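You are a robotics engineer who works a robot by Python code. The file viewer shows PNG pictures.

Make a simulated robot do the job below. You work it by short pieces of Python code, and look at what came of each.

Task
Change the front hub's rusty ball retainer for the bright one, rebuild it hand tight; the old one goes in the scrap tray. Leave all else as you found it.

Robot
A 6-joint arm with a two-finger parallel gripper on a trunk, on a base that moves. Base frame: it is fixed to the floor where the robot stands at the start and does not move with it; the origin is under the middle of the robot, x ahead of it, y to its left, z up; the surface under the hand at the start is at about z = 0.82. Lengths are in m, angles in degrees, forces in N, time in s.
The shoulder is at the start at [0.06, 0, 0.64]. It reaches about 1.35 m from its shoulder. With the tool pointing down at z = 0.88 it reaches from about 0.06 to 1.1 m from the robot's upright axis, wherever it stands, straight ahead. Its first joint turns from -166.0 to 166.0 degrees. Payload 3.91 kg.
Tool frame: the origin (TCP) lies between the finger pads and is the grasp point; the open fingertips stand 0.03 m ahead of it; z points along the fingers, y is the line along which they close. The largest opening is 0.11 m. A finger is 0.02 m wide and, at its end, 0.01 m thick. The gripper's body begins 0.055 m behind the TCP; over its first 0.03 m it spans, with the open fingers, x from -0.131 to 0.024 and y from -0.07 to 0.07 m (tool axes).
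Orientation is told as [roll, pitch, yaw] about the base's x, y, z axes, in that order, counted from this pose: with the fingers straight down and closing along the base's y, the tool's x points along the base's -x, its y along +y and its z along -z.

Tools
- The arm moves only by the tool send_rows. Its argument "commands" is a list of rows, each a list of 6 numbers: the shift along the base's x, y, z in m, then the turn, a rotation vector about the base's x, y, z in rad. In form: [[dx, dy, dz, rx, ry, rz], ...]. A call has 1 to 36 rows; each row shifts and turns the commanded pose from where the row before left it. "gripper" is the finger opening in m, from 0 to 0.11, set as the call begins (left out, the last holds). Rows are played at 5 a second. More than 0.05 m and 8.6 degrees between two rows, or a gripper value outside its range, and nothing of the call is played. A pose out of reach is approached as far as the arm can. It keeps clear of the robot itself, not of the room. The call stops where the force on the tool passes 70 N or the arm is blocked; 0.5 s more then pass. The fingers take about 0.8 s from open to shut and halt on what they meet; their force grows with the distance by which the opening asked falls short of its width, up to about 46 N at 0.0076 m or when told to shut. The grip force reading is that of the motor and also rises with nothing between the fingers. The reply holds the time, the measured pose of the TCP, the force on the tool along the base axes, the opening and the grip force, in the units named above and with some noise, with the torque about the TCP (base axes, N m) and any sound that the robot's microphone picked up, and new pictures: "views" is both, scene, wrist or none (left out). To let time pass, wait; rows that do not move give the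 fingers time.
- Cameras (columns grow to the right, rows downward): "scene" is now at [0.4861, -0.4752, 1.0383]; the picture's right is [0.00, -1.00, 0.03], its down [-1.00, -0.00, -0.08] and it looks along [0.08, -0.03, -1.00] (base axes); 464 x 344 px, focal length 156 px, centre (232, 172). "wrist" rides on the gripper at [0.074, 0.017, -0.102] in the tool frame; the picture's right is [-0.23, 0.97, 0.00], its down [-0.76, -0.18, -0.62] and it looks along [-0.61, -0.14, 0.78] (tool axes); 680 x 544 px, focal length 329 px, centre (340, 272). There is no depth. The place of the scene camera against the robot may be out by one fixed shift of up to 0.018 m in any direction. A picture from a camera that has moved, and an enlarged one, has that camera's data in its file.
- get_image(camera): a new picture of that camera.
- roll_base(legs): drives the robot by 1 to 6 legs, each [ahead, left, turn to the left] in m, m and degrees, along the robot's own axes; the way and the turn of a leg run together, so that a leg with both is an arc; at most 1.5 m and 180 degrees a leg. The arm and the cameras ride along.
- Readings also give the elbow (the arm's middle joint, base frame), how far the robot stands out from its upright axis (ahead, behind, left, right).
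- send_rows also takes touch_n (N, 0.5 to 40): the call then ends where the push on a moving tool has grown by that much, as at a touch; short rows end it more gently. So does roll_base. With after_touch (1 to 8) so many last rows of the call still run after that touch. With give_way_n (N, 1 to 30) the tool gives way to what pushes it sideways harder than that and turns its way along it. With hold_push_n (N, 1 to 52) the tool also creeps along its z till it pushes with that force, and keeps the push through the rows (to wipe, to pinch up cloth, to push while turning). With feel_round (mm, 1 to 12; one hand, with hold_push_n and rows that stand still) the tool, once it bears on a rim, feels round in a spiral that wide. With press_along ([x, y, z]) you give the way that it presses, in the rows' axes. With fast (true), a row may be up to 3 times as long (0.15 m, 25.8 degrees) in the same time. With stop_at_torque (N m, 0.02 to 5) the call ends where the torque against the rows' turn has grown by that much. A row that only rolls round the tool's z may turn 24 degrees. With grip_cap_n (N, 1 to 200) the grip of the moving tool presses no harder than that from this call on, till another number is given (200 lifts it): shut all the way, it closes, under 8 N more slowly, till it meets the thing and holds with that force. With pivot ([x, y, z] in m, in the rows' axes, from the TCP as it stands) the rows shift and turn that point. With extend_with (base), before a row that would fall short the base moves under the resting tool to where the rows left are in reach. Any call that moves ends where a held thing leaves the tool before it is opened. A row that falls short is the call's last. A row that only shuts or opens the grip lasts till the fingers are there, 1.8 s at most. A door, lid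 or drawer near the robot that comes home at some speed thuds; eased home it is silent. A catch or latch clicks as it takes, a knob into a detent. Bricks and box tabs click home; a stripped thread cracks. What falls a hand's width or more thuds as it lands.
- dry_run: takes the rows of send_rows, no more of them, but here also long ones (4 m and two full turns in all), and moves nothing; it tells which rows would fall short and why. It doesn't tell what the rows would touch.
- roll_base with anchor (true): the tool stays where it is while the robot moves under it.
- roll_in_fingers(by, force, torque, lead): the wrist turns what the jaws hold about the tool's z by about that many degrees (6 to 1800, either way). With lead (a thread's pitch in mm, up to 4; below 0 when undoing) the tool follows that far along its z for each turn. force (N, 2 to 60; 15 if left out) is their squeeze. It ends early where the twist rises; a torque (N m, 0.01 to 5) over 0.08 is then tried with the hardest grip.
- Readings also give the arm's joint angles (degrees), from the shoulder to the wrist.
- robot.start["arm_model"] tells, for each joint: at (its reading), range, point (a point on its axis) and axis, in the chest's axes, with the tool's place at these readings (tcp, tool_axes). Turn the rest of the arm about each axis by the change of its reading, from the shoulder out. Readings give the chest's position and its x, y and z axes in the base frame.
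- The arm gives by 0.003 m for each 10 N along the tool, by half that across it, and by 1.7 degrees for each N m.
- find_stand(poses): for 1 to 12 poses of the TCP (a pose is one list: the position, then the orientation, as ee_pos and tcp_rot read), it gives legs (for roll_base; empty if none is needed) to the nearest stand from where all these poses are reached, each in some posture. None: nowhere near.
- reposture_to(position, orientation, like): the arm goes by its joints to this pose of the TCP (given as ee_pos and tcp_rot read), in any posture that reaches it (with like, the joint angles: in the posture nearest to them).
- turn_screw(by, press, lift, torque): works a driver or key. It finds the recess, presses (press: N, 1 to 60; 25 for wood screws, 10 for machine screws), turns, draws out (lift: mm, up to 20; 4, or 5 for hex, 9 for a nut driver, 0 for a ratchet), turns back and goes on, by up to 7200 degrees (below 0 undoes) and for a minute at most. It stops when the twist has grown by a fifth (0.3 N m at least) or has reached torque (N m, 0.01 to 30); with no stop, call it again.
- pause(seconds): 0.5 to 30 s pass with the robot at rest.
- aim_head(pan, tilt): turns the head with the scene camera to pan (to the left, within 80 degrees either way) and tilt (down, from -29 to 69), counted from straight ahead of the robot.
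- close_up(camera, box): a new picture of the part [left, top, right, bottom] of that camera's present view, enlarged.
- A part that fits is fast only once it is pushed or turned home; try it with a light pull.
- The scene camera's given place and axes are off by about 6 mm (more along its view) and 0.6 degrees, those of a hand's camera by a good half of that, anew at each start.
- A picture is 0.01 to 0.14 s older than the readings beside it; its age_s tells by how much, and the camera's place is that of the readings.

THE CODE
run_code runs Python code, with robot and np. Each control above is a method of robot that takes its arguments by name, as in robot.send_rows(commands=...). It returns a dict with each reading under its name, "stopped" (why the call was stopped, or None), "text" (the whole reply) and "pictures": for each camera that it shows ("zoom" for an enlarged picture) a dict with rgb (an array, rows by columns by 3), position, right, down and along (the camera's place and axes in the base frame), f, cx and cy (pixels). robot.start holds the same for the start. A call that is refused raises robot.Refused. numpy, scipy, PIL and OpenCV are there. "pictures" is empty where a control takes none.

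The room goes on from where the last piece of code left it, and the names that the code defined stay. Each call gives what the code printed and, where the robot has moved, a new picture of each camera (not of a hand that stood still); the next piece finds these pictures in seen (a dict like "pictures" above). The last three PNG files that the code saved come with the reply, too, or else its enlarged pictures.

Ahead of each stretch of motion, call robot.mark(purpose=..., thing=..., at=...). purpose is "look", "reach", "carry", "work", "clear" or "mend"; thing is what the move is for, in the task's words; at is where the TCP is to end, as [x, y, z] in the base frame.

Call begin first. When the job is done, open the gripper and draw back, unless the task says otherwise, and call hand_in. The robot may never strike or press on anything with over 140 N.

Request:
begin()

```text
The code runs in /workdir/runs/start0.
clock: 0.0
ee_pos: [0.3671, -0.4708, 1.0201]
tcp_rot: [0.1, 0.0, -0.1]
contact_force: [0.2, -0.5, 0.1]
moment: [0.03, -0.01, 0.03]
finger_gap: 0.11
gripper_force: 0.1
joint angles: [57.1, -3.4, 0.0, 99.1, 0.0, 84.3, -57.1]
elbow: [0.0653, -0.0093, 1.2363]
robot x, y, heading: [0.0028, -0.0006, -0.1]
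stands out: [0.5, 0.305, 0.305, 0.542]
chest position: [0.0611, -0.0013, 0.6399]
chest axes: [[1.0, 0.0, -0.0019], [0.0, 1.0, 0.0015], [0.0019, -0.0015, 1.0]]
head pan, tilt: [-1.9, -4.8]
at 0 s; pictures: scene, wrist
```

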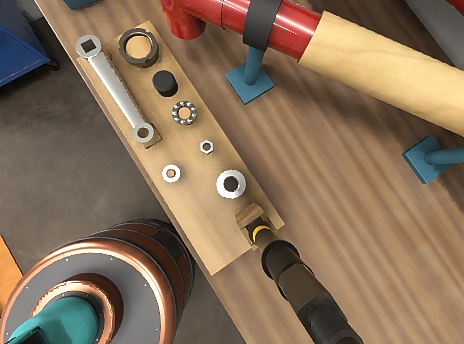

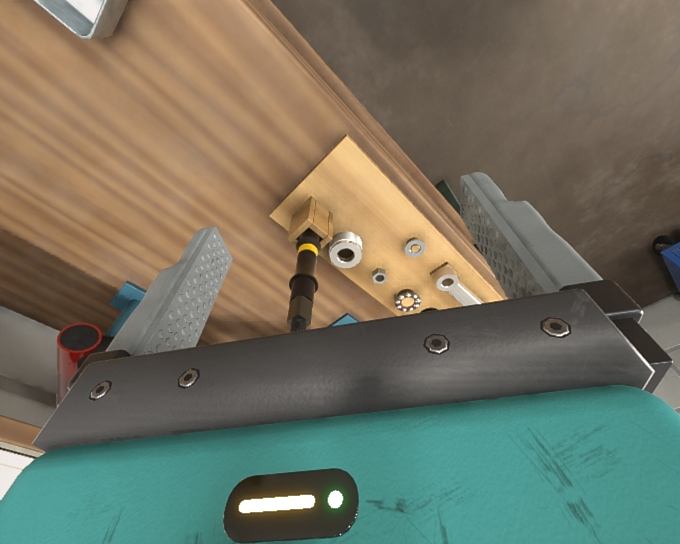

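```python
import json
for k,v in robot.start.items():
    if k=='pictures':
        for c,p in v.items():
            print(c,{a:(b if a!='rgb' else b.shape) for a,b in p.items()})
    else: print(k,v)
print([m for m in dir(robot) if not m.startswith('_')])
r=robot.close_up(camera='scene',box=[60,10,300,280])
print(r['text'])
print({a:(b if a!='rgb' else b.shape) for a,b in r['pictures']['zoom'].items()})
```

```text
stopped None
text clock: 0.0
ee_pos: [0.3671, -0.4708, 1.0201]
tcp_rot: [0.1, 0.0, -0.1]
contact_force: [0.2, -0.5, 0.1]
moment: [0.03, -0.01, 0.03]
finger_gap: 0.11
gripper_force: 0.1
joint angles: [57.1, -3.4, 0.0, 99.1, 0.0, 84.3, -57.1]
elbow: [0.0653, -0.0093, 1.2363]
robot x, y, heading: [0.0028, -0.0006, -0.1]
stands out: [0.5, 0.305, 0.305, 0.542]
chest position: [0.0611, -0.0013, 0.6399]
chest axes: [[1.0, 0.0, -0.0019], [0.0, 1.0, 0.0015], [0.0019, -0.0015, 1.0]]
head pan, tilt: [-1.9, -4.8]
clock 0.0
ee_pos [0.3671, -0.4708, 1.0201]
tcp_rot [0.1, 0.0, -0.1]
contact_force [0.2, -0.5, 0.1]
moment [0.03, -0.01, 0.03]
finger_gap 0.11
gripper_force 0.1
joint angles [57.1, -3.4, 0.0, 99.1, 0.0, 84.3, -57.1]
elbow [0.0653, -0.0093, 1.2363]
robot x, y, heading [0.0028, -0.0006, -0.1]
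stands out [0.5, 0.305, 0.305, 0.542]
chest position [0.0611, -0.0013, 0.6399]
chest axes [[1.0, 0.0, -0.0019], [0.0, 1.0, 0.0015], [0.0019, -0.0015, 1.0]]
head pan, tilt [-1.9, -4.8]
scene {'position': array([ 0.4861, -0.4752,  1.0383]), 'right': array([ 0.    , -0.9995,  0.0322]), 'down': array([-0.9965, -0.0026, -0.0832]), 'along': array([ 0.0832, -0.0321, -0.996 ]), 'f': 155.5, 'cx': 232.0, 'cy': 172.0, 'age_s': 0.036, 'rgb': (344, 464, 3)}
wrist {'position': array([ 0.2926, -0.4535,  1.1209]), 'right': array([0.2277, 0.9737, 0.0025]), 'down': array([ 0.7626, -0.18  ,  0.6213]), 'along': array([ 0.6055, -0.1396, -0.7836]), 'f': 329.2, 'cx': 340.0, 'cy': 272.0, 'age_s': 0.029, 'rgb': (544, 680, 3)}
arm_model {'at': [57.06, -3.43, 0.0, 99.08, 0.03, 84.29, -57.06], 'range': [[-164.0, 164.0], [-84.0, 118.0], [0.0, 0.0], [2.0, 147.0], [-164.0, 164.0], [-115.0, 115.0], [-172.0, 172.0]], 'point': [[-0.0009, 0.0007, -0.1494], [-0.0012, 0.001, 0.0006], [-0.0074, 0.0102, 0.1781], [0.0035, -0.0071, 0.5952], [0.1006, -0.1572, 0.6244], [0.3021, -0.468, 0.5886], [0.3023, -0.4681, 0.5186]], 'axis': [[0.0019, -0.0015, -1.0], [0.8392, 0.5438, 0.0008], [0.0, 0.0, 0.0], [0.8392, 0.5438, 0.0008], [0.5413, -0.8353, -0.0961], [0.8393, 0.5437, 0.0013], [0.0029, -0.0021, -1.0]], 'slides': [False, False, False, False, False, False, False], 'tcp': [0.3027, -0.4684, 0.3836], 'tool_axes': [[-1.0, 0.0001, -0.0029], [0.0001, 1.0, -0.0021], [0.0029, -0.0021, -1.0]]}
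['Refused', 'start']
1.27 times; it has an f, cx and cy of its own
{'position': array([ 0.4861, -0.4752,  1.0383]), 'right': array([ 0.    , -0.9995,  0.0322]), 'down': array([-0.9965, -0.0026, -0.0832]), 'along': array([ 0.0832, -0.0321, -0.996 ]), 'f': 198.1, 'cx': 295.6, 'cy': 206.4, 'age_s': 0.036, 'rgb': (344, 464, 3)}
at 0 s; pictures: 002_zoom.png
```

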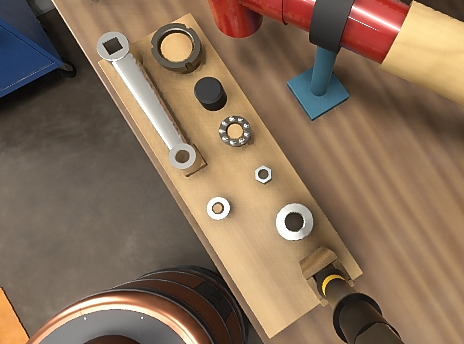

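```python
from PIL import Image
def save(p,name,scale=1):
    im=Image.fromarray(p['rgb'] if isinstance(p,dict) else p)
    if scale!=1: im=im.resize((int(im.width*scale),int(im.height*scale)),Image.LANCZOS)
    im.save(name)
r=robot.get_image(camera='scene'); save(r['pictures']['scene'],'a.png',2.5)
r=robot.close_up(camera='wrist',box=[250,150,510,350]); save(r['pictures']['zoom'],'b.png',1.5)
r=robot.close_up(camera='scene',box=[130,60,270,210]); save(r['pictures']['zoom'],'c.png',2)
```

```text
at 0 s; pictures: a.png, b.png, c.png
```

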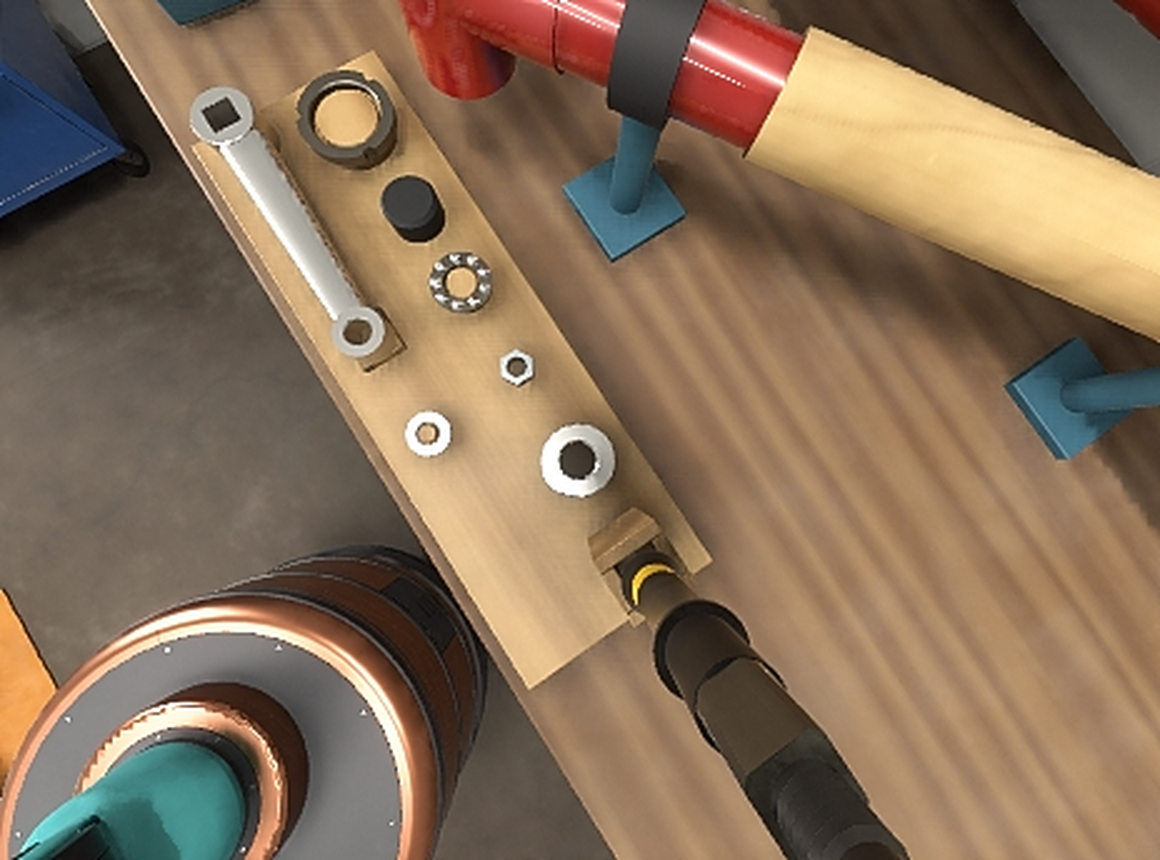

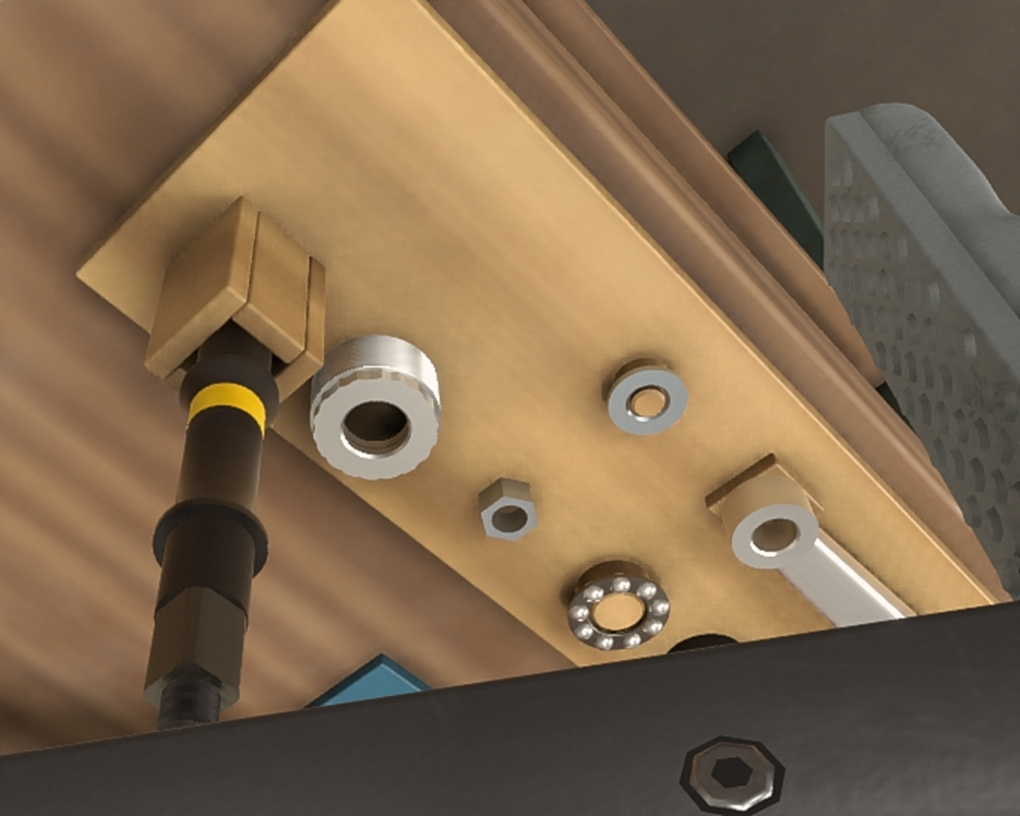

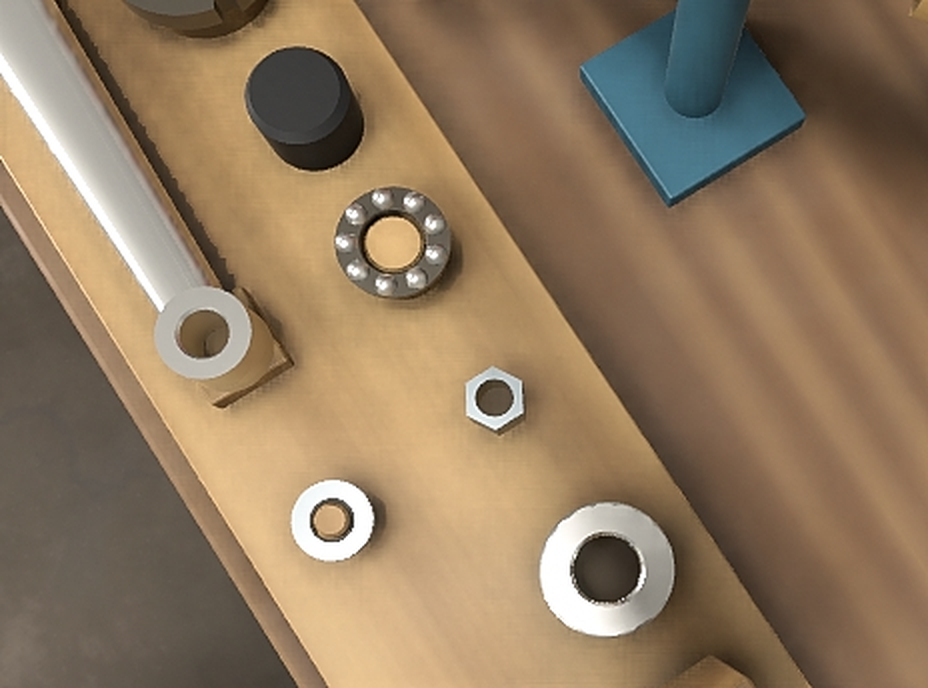

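```python
robot.mark(purpose='look',thing='front hub',at=[0.3671,-0.4708,1.0201])
def info(p): return {a:(np.round(b,4).tolist() if a!='rgb' else b.shape) for a,b in p.items()}
views={}
r=robot.aim_head(pan=-45,tilt=-5); print(r['text']); p=r['pictures']['scene']; print(info(p)); save(p,'a.png',2); views['R']=p
```

```text
clock: 1.5
ee_pos: [0.3671, -0.4708, 1.0197]
tcp_rot: [0.1, 0.0, -0.1]
contact_force: [0.0, 0.1, 0.3]
moment: [-0.01, 0.01, -0.02]
finger_gap: 0.11
gripper_force: 0.1
joint angles: [57.0, -3.4, 0.0, 99.1, 0.0, 84.3, -57.0]
elbow: [0.0659, -0.007, 1.2337]
robot x, y, heading: [0.0028, -0.0006, -0.1]
stands out: [0.501, 0.305, 0.305, 0.557]
chest position: [0.0611, -0.0013, 0.6399]
chest axes: [[1.0, 0.0, -0.0019], [0.0, 1.0, 0.0015], [0.0019, -0.0015, 1.0]]
head pan, tilt: [-45.0, -5.0]
{'position': [0.4865, -0.5503, 1.0703], 'right': [0.0013, -0.7085, 0.7058], 'down': [-0.9964, -0.0609, -0.0593], 'along': [0.085, -0.7031, -0.706], 'f': 155.5, 'cx': 232.0, 'cy': 172.0, 'age_s': 0.029, 'rgb': (344, 464, 3)}
at 2 s; pictures: scene, wrist, a.png
```

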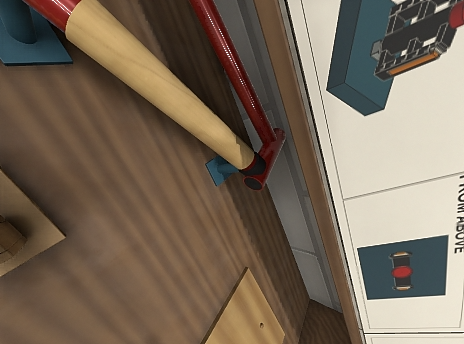

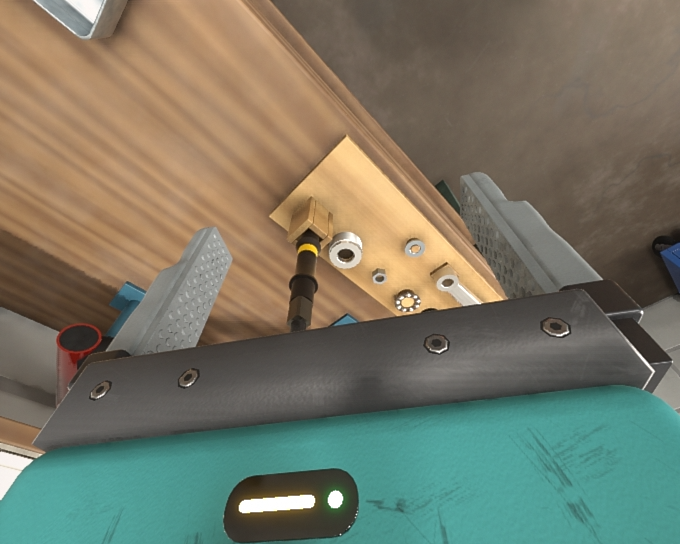

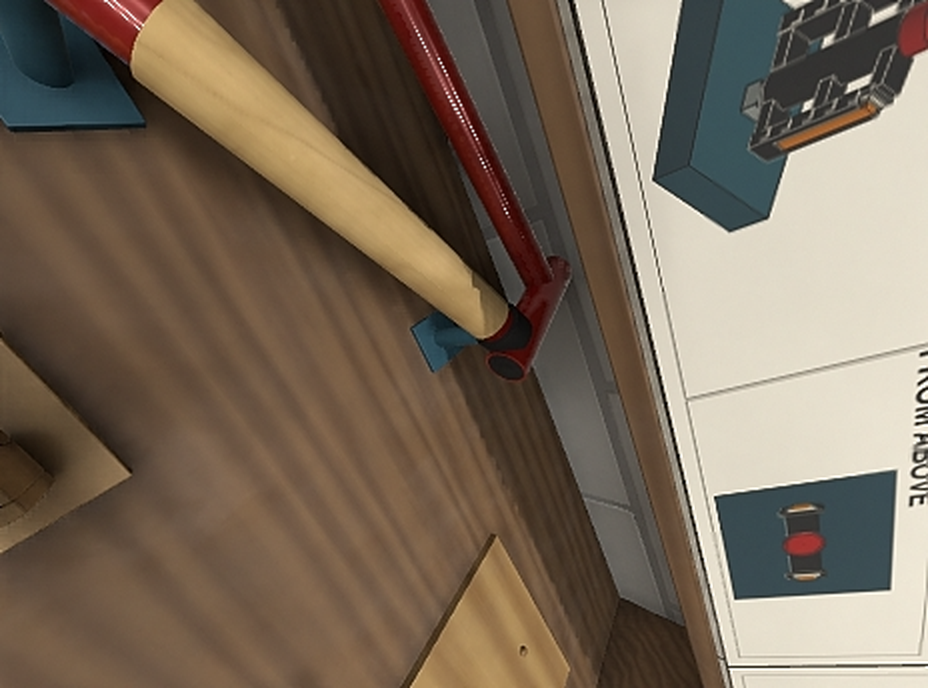

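```python
r=robot.aim_head(pan=-45,tilt=50); print(r['text']); p=r['pictures']['scene']; print(info(p)); save(p,'a.png',2); views['RB']=p
```

```text
clock: 3.0
ee_pos: [0.3671, -0.4708, 1.0198]
tcp_rot: [0.1, 0.0, -0.1]
contact_force: [-0.1, 1.1, 0.4]
moment: [-0.02, -0.02, -0.01]
finger_gap: 0.11
gripper_force: 0.0
joint angles: [57.0, -3.4, 0.0, 99.1, 0.0, 84.3, -57.0]
elbow: [0.0659, -0.007, 1.2337]
robot x, y, heading: [0.0028, -0.0006, -0.1]
stands out: [0.471, 0.305, 0.305, 0.562]
chest position: [0.0611, -0.0013, 0.6399]
chest axes: [[1.0, 0.0, -0.0019], [0.0, 1.0, 0.0015], [0.0019, -0.0015, 1.0]]
head pan, tilt: [-45.0, 39.6]
cut short: leg 1
{'position': [0.3985, -0.545, 1.0758], 'right': [0.0013, -0.7083, 0.7059], 'down': [-0.77, 0.4497, 0.4527], 'along': [-0.6381, -0.5441, -0.5448], 'f': 155.5, 'cx': 232.0, 'cy': 172.0, 'age_s': 0.041, 'rgb': (344, 464, 3)}
at 3 s; pictures: scene, wrist, a.png
```

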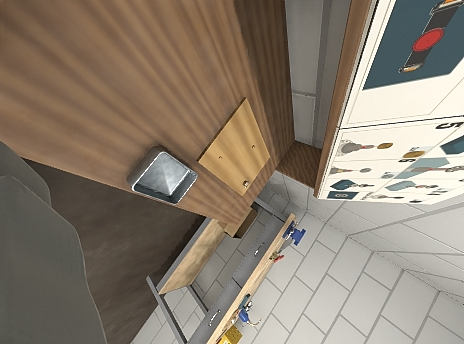

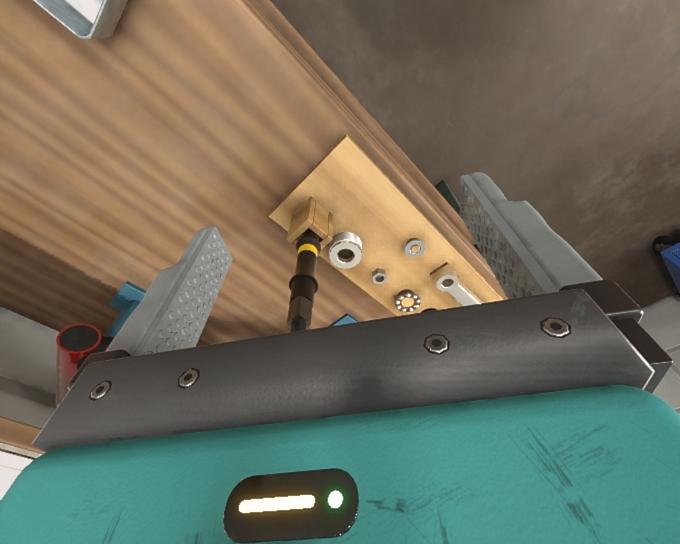

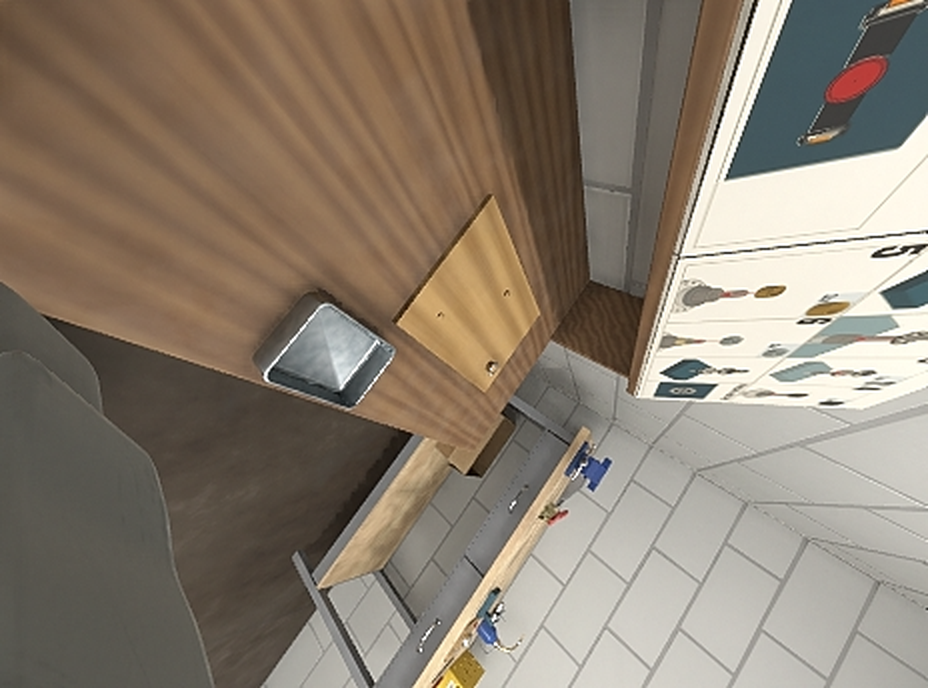

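```python
r=robot.close_up(camera='scene',box=[120,85,290,215]); save(r['pictures']['zoom'],'b.png',2); views['RBz']=r['pictures']['zoom']
r=robot.aim_head(pan=35,tilt=-29); print(r['text']); p=r['pictures']['scene']; print(info(p)); save(p,'a.png',2.5); views['LF']=p
```

```text
clock: 5.0
ee_pos: [0.3671, -0.4708, 1.0198]
tcp_rot: [0.1, 0.0, -0.1]
contact_force: [0.7, -0.5, -0.1]
moment: [0.04, -0.01, -0.01]
finger_gap: 0.11
gripper_force: 0.0
joint angles: [57.1, -3.4, 0.0, 99.1, 0.0, 84.3, -57.0]
elbow: [0.0659, -0.007, 1.2337]
robot x, y, heading: [0.0028, -0.0006, -0.1]
stands out: [0.53, 0.305, 0.305, 0.542]
chest position: [0.0611, -0.0013, 0.6399]
chest axes: [[1.0, 0.0, -0.0019], [0.0, 1.0, 0.0015], [0.0019, -0.0015, 1.0]]
head pan, tilt: [35.0, -28.7]
{'position': [0.5284, -0.4214, 1.0771], 'right': [-0.0012, -0.8185, -0.5745], 'down': [-0.8777, 0.2762, -0.3917], 'along': [0.4793, 0.5037, -0.7187], 'f': 155.5, 'cx': 232.0, 'cy': 172.0, 'age_s': 0.028, 'rgb': (344, 464, 3)}
at 5 s; pictures: scene, wrist, b.png, a.png
```

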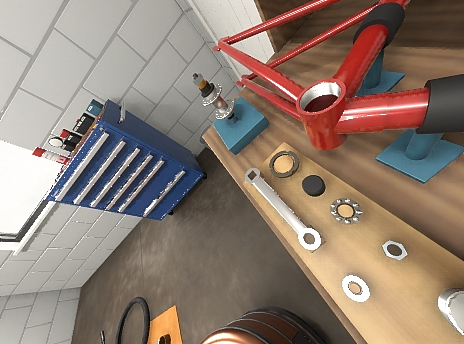

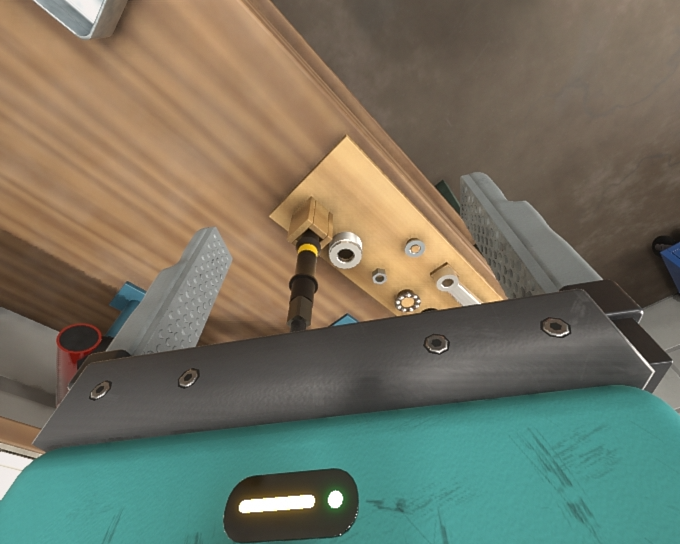

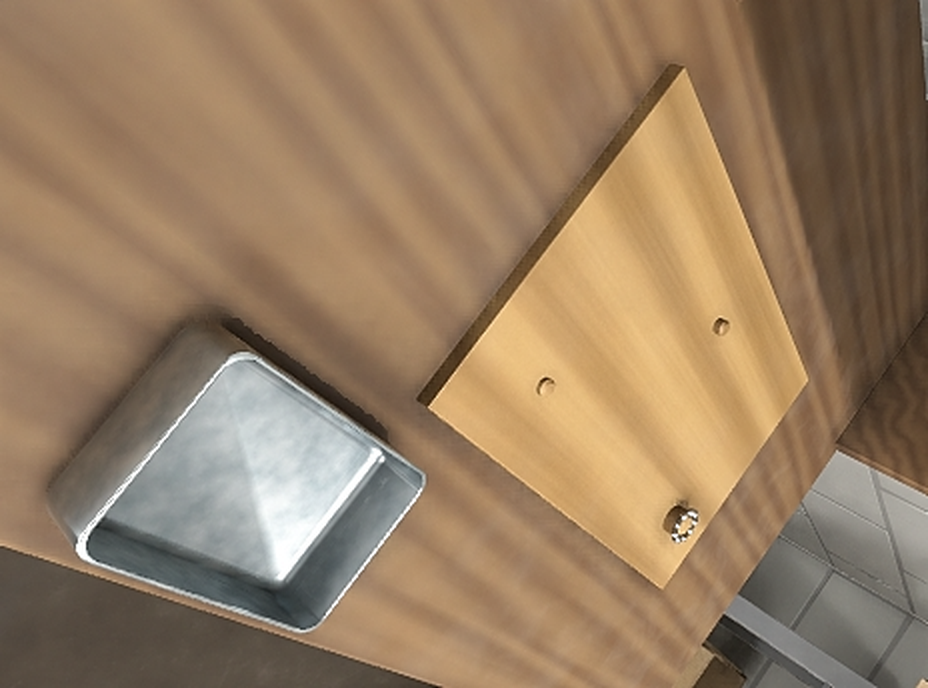

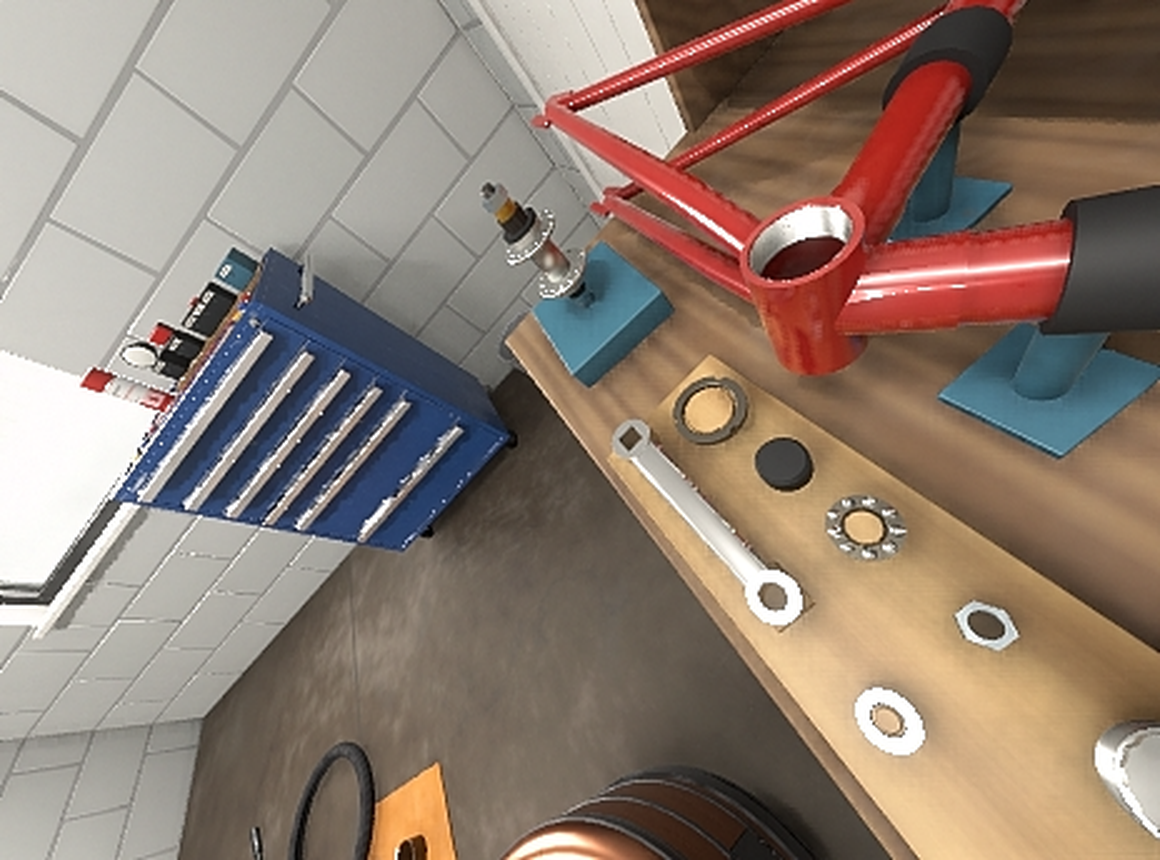

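```python
r=robot.close_up(camera='scene',box=[175,62,255,132]); save(r['pictures']['zoom'],'a.png',2.5); views['LFz']=r['pictures']['zoom']; print(r['text'])
r=robot.close_up(camera='scene',box=[170,50,290,160]); save(r['pictures']['zoom'],'b.png',2); views['LFz2']=r['pictures']['zoom']
```

```text
4.91 times; it has an f, cx and cy of its own
at 5 s; pictures: a.png, b.png
```

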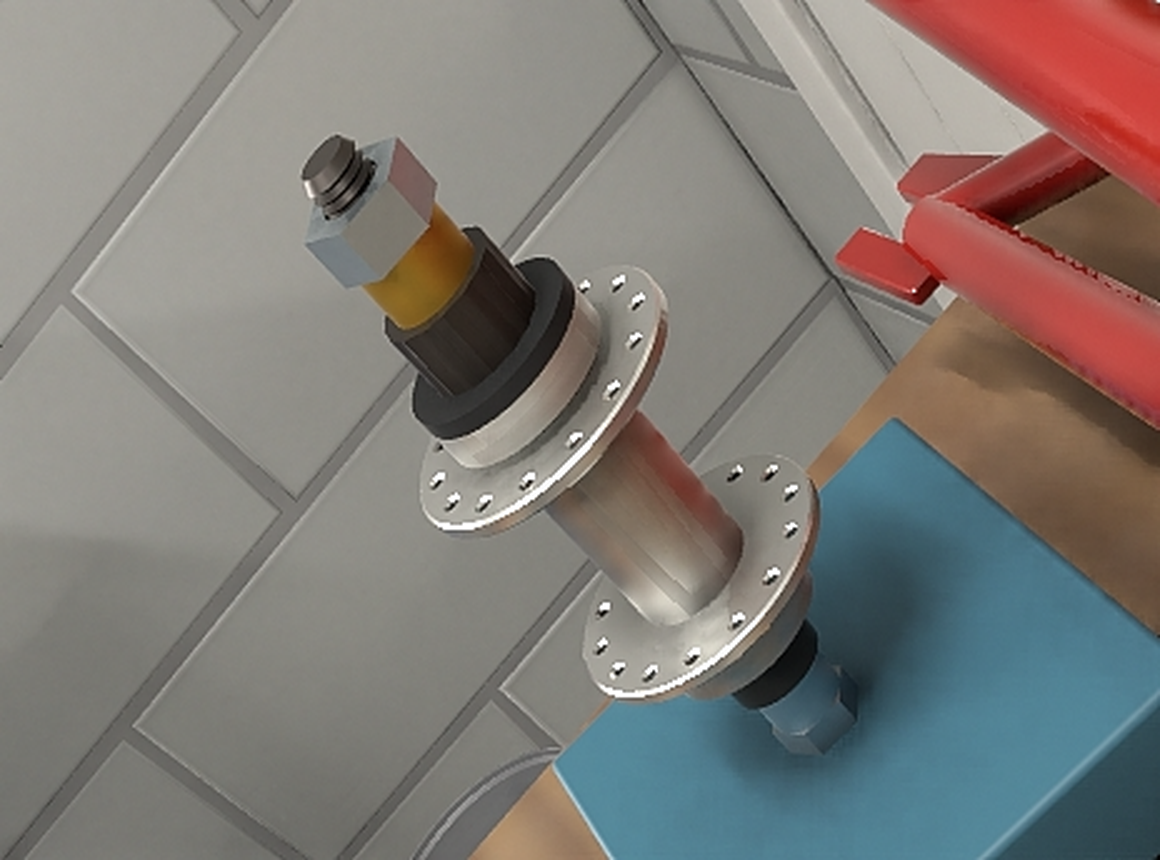

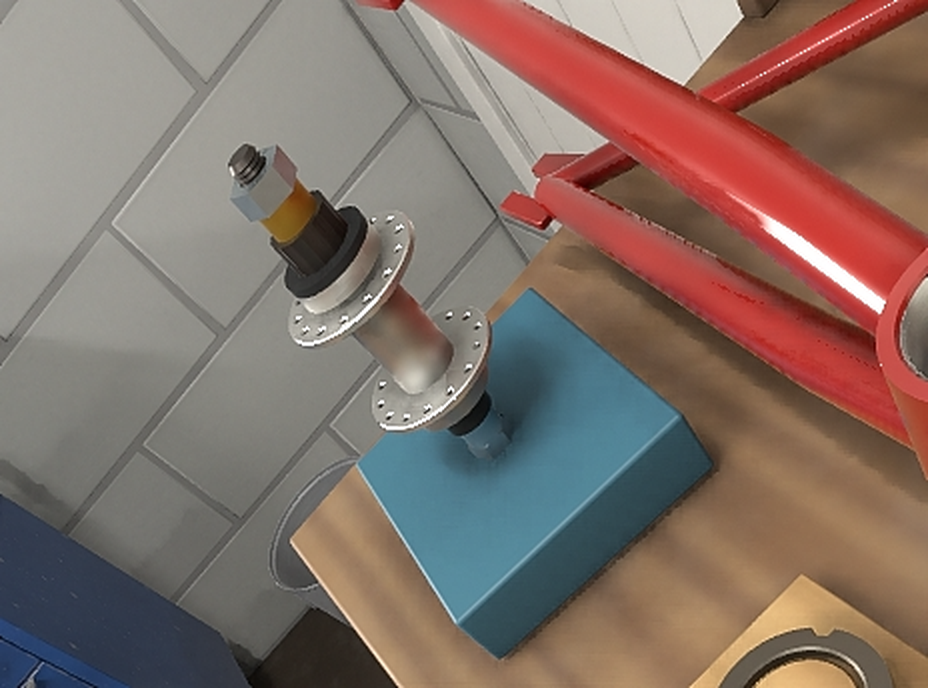

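```python
robot.mark(purpose='look',thing='hub service poster',at=[0.3671,-0.4708,1.0201])
r=robot.aim_head(pan=-80,tilt=-10); print(r['text']); p=r['pictures']['scene']; print(info(p)); save(np.rot90(p['rgb'],1),'a.png',2.5); views['P']=p
```

```text
clock: 7.3
ee_pos: [0.3671, -0.4708, 1.0198]
tcp_rot: [0.1, 0.0, -0.1]
contact_force: [-0.4, 0.3, 0.2]
moment: [-0.03, -0.02, 0.0]
finger_gap: 0.11
gripper_force: 0.1
joint angles: [57.0, -3.4, 0.0, 99.1, 0.0, 84.3, -57.0]
elbow: [0.0659, -0.007, 1.2337]
robot x, y, heading: [0.0028, -0.0006, -0.1]
stands out: [0.508, 0.305, 0.305, 0.561]
chest position: [0.0611, -0.0013, 0.6399]
chest axes: [[1.0, 0.0, -0.0019], [0.0, 1.0, 0.0015], [0.0019, -0.0015, 1.0]]
head pan, tilt: [-79.9, -10.0]
{'position': [0.4962, -0.5779, 1.1301], 'right': [0.0019, -0.1766, 0.9843], 'down': [-0.9849, -0.1707, -0.0287], 'along': [0.1731, -0.9694, -0.1742], 'f': 155.5, 'cx': 232.0, 'cy': 172.0, 'age_s': 0.024, 'rgb': (344, 464, 3)}
at 7 s; pictures: scene, wrist, a.png
```

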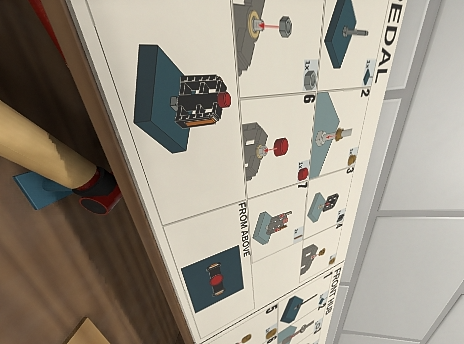

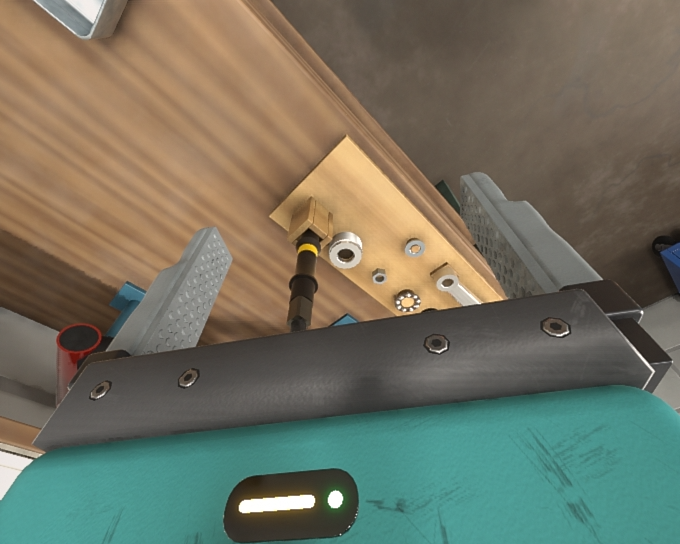

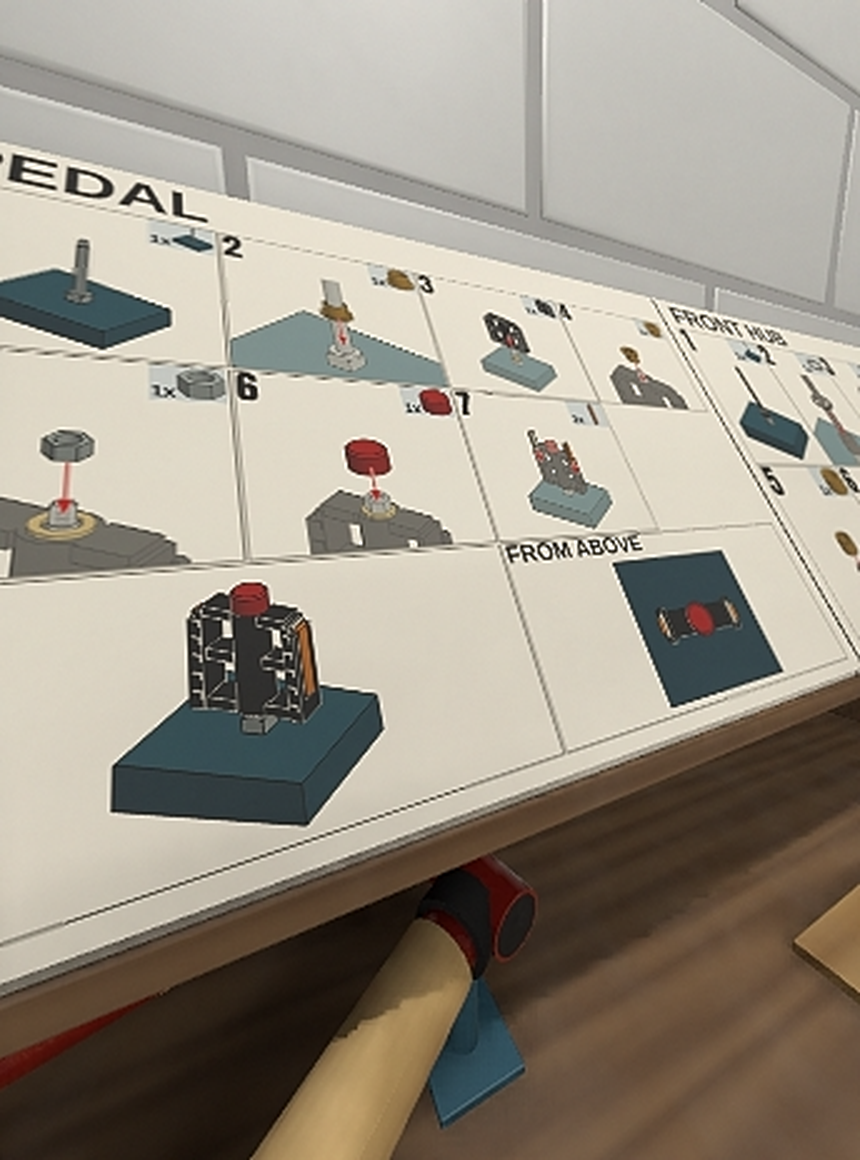

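```python
r=robot.aim_head(pan=-80,tilt=30); print(r['text']); p=r['pictures']['scene']; print(info(p)); save(np.rot90(p['rgb'],1),'a.png',2.5); views['P2']=p
```

```text
clock: 8.8
ee_pos: [0.3671, -0.4708, 1.0198]
tcp_rot: [0.1, 0.0, -0.1]
contact_force: [-0.5, 0.5, -0.8]
moment: [0.01, 0.0, 0.02]
finger_gap: 0.11
gripper_force: 0.1
joint angles: [57.0, -3.4, 0.0, 99.1, 0.0, 84.3, -57.0]
elbow: [0.0659, -0.007, 1.2337]
robot x, y, heading: [0.0028, -0.0006, -0.1]
stands out: [0.477, 0.305, 0.305, 0.57]
chest position: [0.0611, -0.0013, 0.6399]
chest axes: [[1.0, 0.0, -0.0019], [0.0, 1.0, 0.0015], [0.0019, -0.0015, 1.0]]
head pan, tilt: [-79.9, 30.0]
{'position': [0.4165, -0.5811, 1.1296], 'right': [0.0019, -0.1765, 0.9843], 'down': [-0.8655, 0.4927, 0.09], 'along': [-0.5009, -0.8521, -0.1518], 'f': 155.5, 'cx': 232.0, 'cy': 172.0, 'age_s': 0.02, 'rgb': (344, 464, 3)}
at 9 s; pictures: scene, wrist, a.png
```

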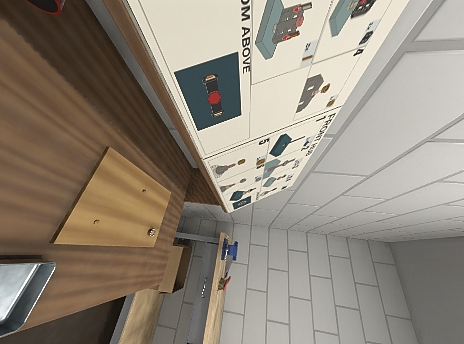

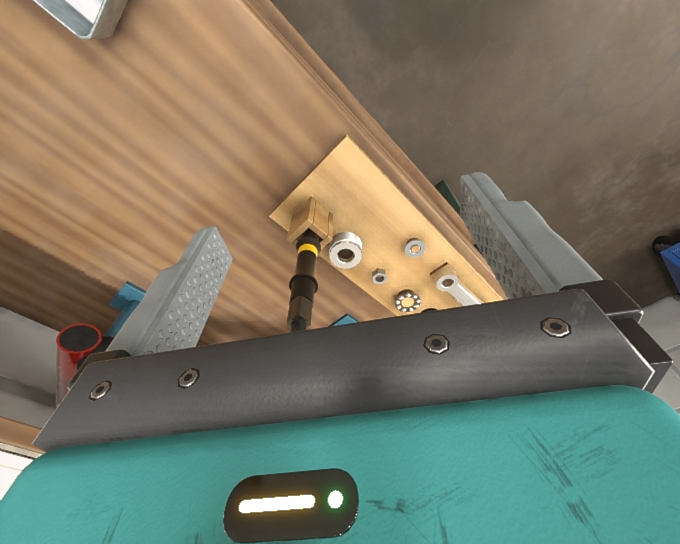

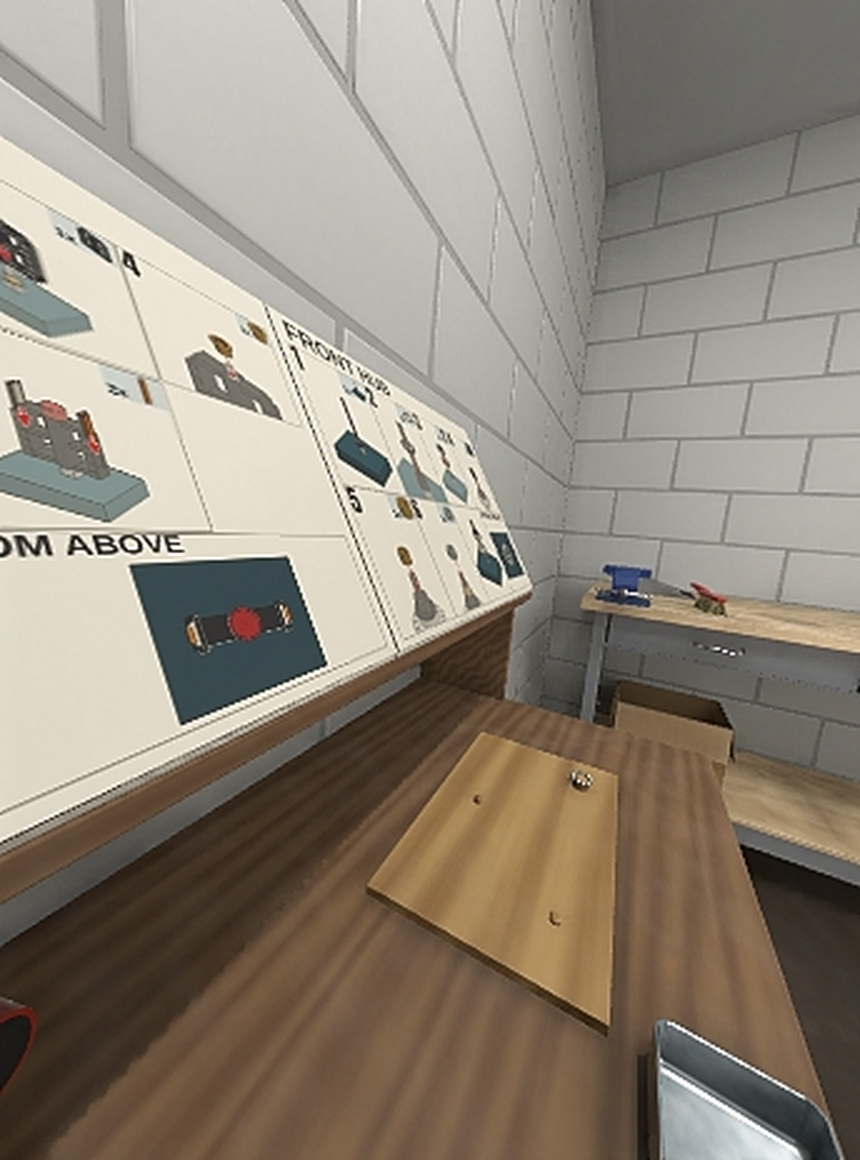

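```python
import cv2
def ray(p,u,v):
    d=np.array(p['along'])+np.array(p['right'])*(u-p['cx'])/p['f']+np.array(p['down'])*(v-p['cy'])/p['f']
    return np.array(p['position']),d/np.linalg.norm(d)
def onz(p,u,v,z):
    o,d=ray(p,u,v); return o+d*(z-o[2])/d[2]
def proj(p,X):
    X=np.atleast_2d(X)-np.array(p['position'])
    z=X@np.array(p['along'])
    return np.stack([p['cx']+p['f']*(X@np.array(p['right']))/z,p['cy']+p['f']*(X@np.array(p['down']))/z],1)
def tri(obs):
    A=np.zeros((3,3));b=np.zeros(3)
    for p,u,v in obs:
        o,d=ray(p,u,v);M=np.eye(3)-np.outer(d,d);A+=M;b+=M@o
    X=np.linalg.solve(A,b)
    return X,[float(np.linalg.norm(np.cross(X-ray(p,u,v)[0],ray(p,u,v)[1]))) for p,u,v in obs]
def mosaic(cam,box,S=6):
    base=robot.get_image(camera=cam)['pictures'][cam]
    H,W=base['rgb'].shape[:2]
    l,t,r_,b=box; tw=W/S; th=H/S
    out=np.zeros((int((b-t)*S),int((r_-l)*S),3),np.uint8)
    nx=int(np.ceil((r_-l)/(tw-3))); ny=int(np.ceil((b-t)/(th-3)))
    P=dict(base); P['f']=base['f']*S; P['cx']=(base['cx']-l)*S; P['cy']=(base['cy']-t)*S
    for i in range(nx):
        for j in range(ny):
            x0=min(max(l-1+i*(tw-3),0),W-tw); y0=min(max(t-1+j*(th-3),0),H-th)
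            z=robot.close_up(camera=cam,box=[x0,y0,x0+tw,y0+th])['pictures']['zoom']
            s=P['f']/z['f']
            M=np.array([[s,0,P['cx']-0.5-s*(z['cx']-0.5)],[0,s,P['cy']-0.5-s*(z['cy']-0.5)]])
            w=cv2.warpAffine(z['rgb'],M,(out.shape[1],out.shape[0]),flags=cv2.INTER_CUBIC)
            m=cv2.warpAffine(np.full(z['rgb'].shape[:2],255,np.uint8),M,(out.shape[1],out.shape[0]))
            m=cv2.erode(m,np.ones((3,3),np.uint8))==255
            out[m]=w[m]
    P['rgb']=out
    return P
P=mosaic('scene',[195,100,345,220]); views['poster']=P
save(np.rot90(P['rgb'],1),'a.png',1.2)
src=np.float32([[(342-195)*6,(107.5-100)*6],[(292-195)*6,(186-100)*6],[(228-195)*6,(212-100)*6],[(202-195)*6,(159-100)*6]])
Hm=cv2.getPerspectiveTransform(src,np.float32([[20,20],[1380,20],[1380,880],[20,880]]))
save(cv2.warpPerspective(P['rgb'],Hm,(1400,900),flags=cv2.INTER_CUBIC),'b.png')
P=mosaic('scene',[45,140,180,255]); views['pegs']=P; save(P,'c.png',1.3)
```

```text
at 9 s; pictures: a.png, b.png, c.png
```

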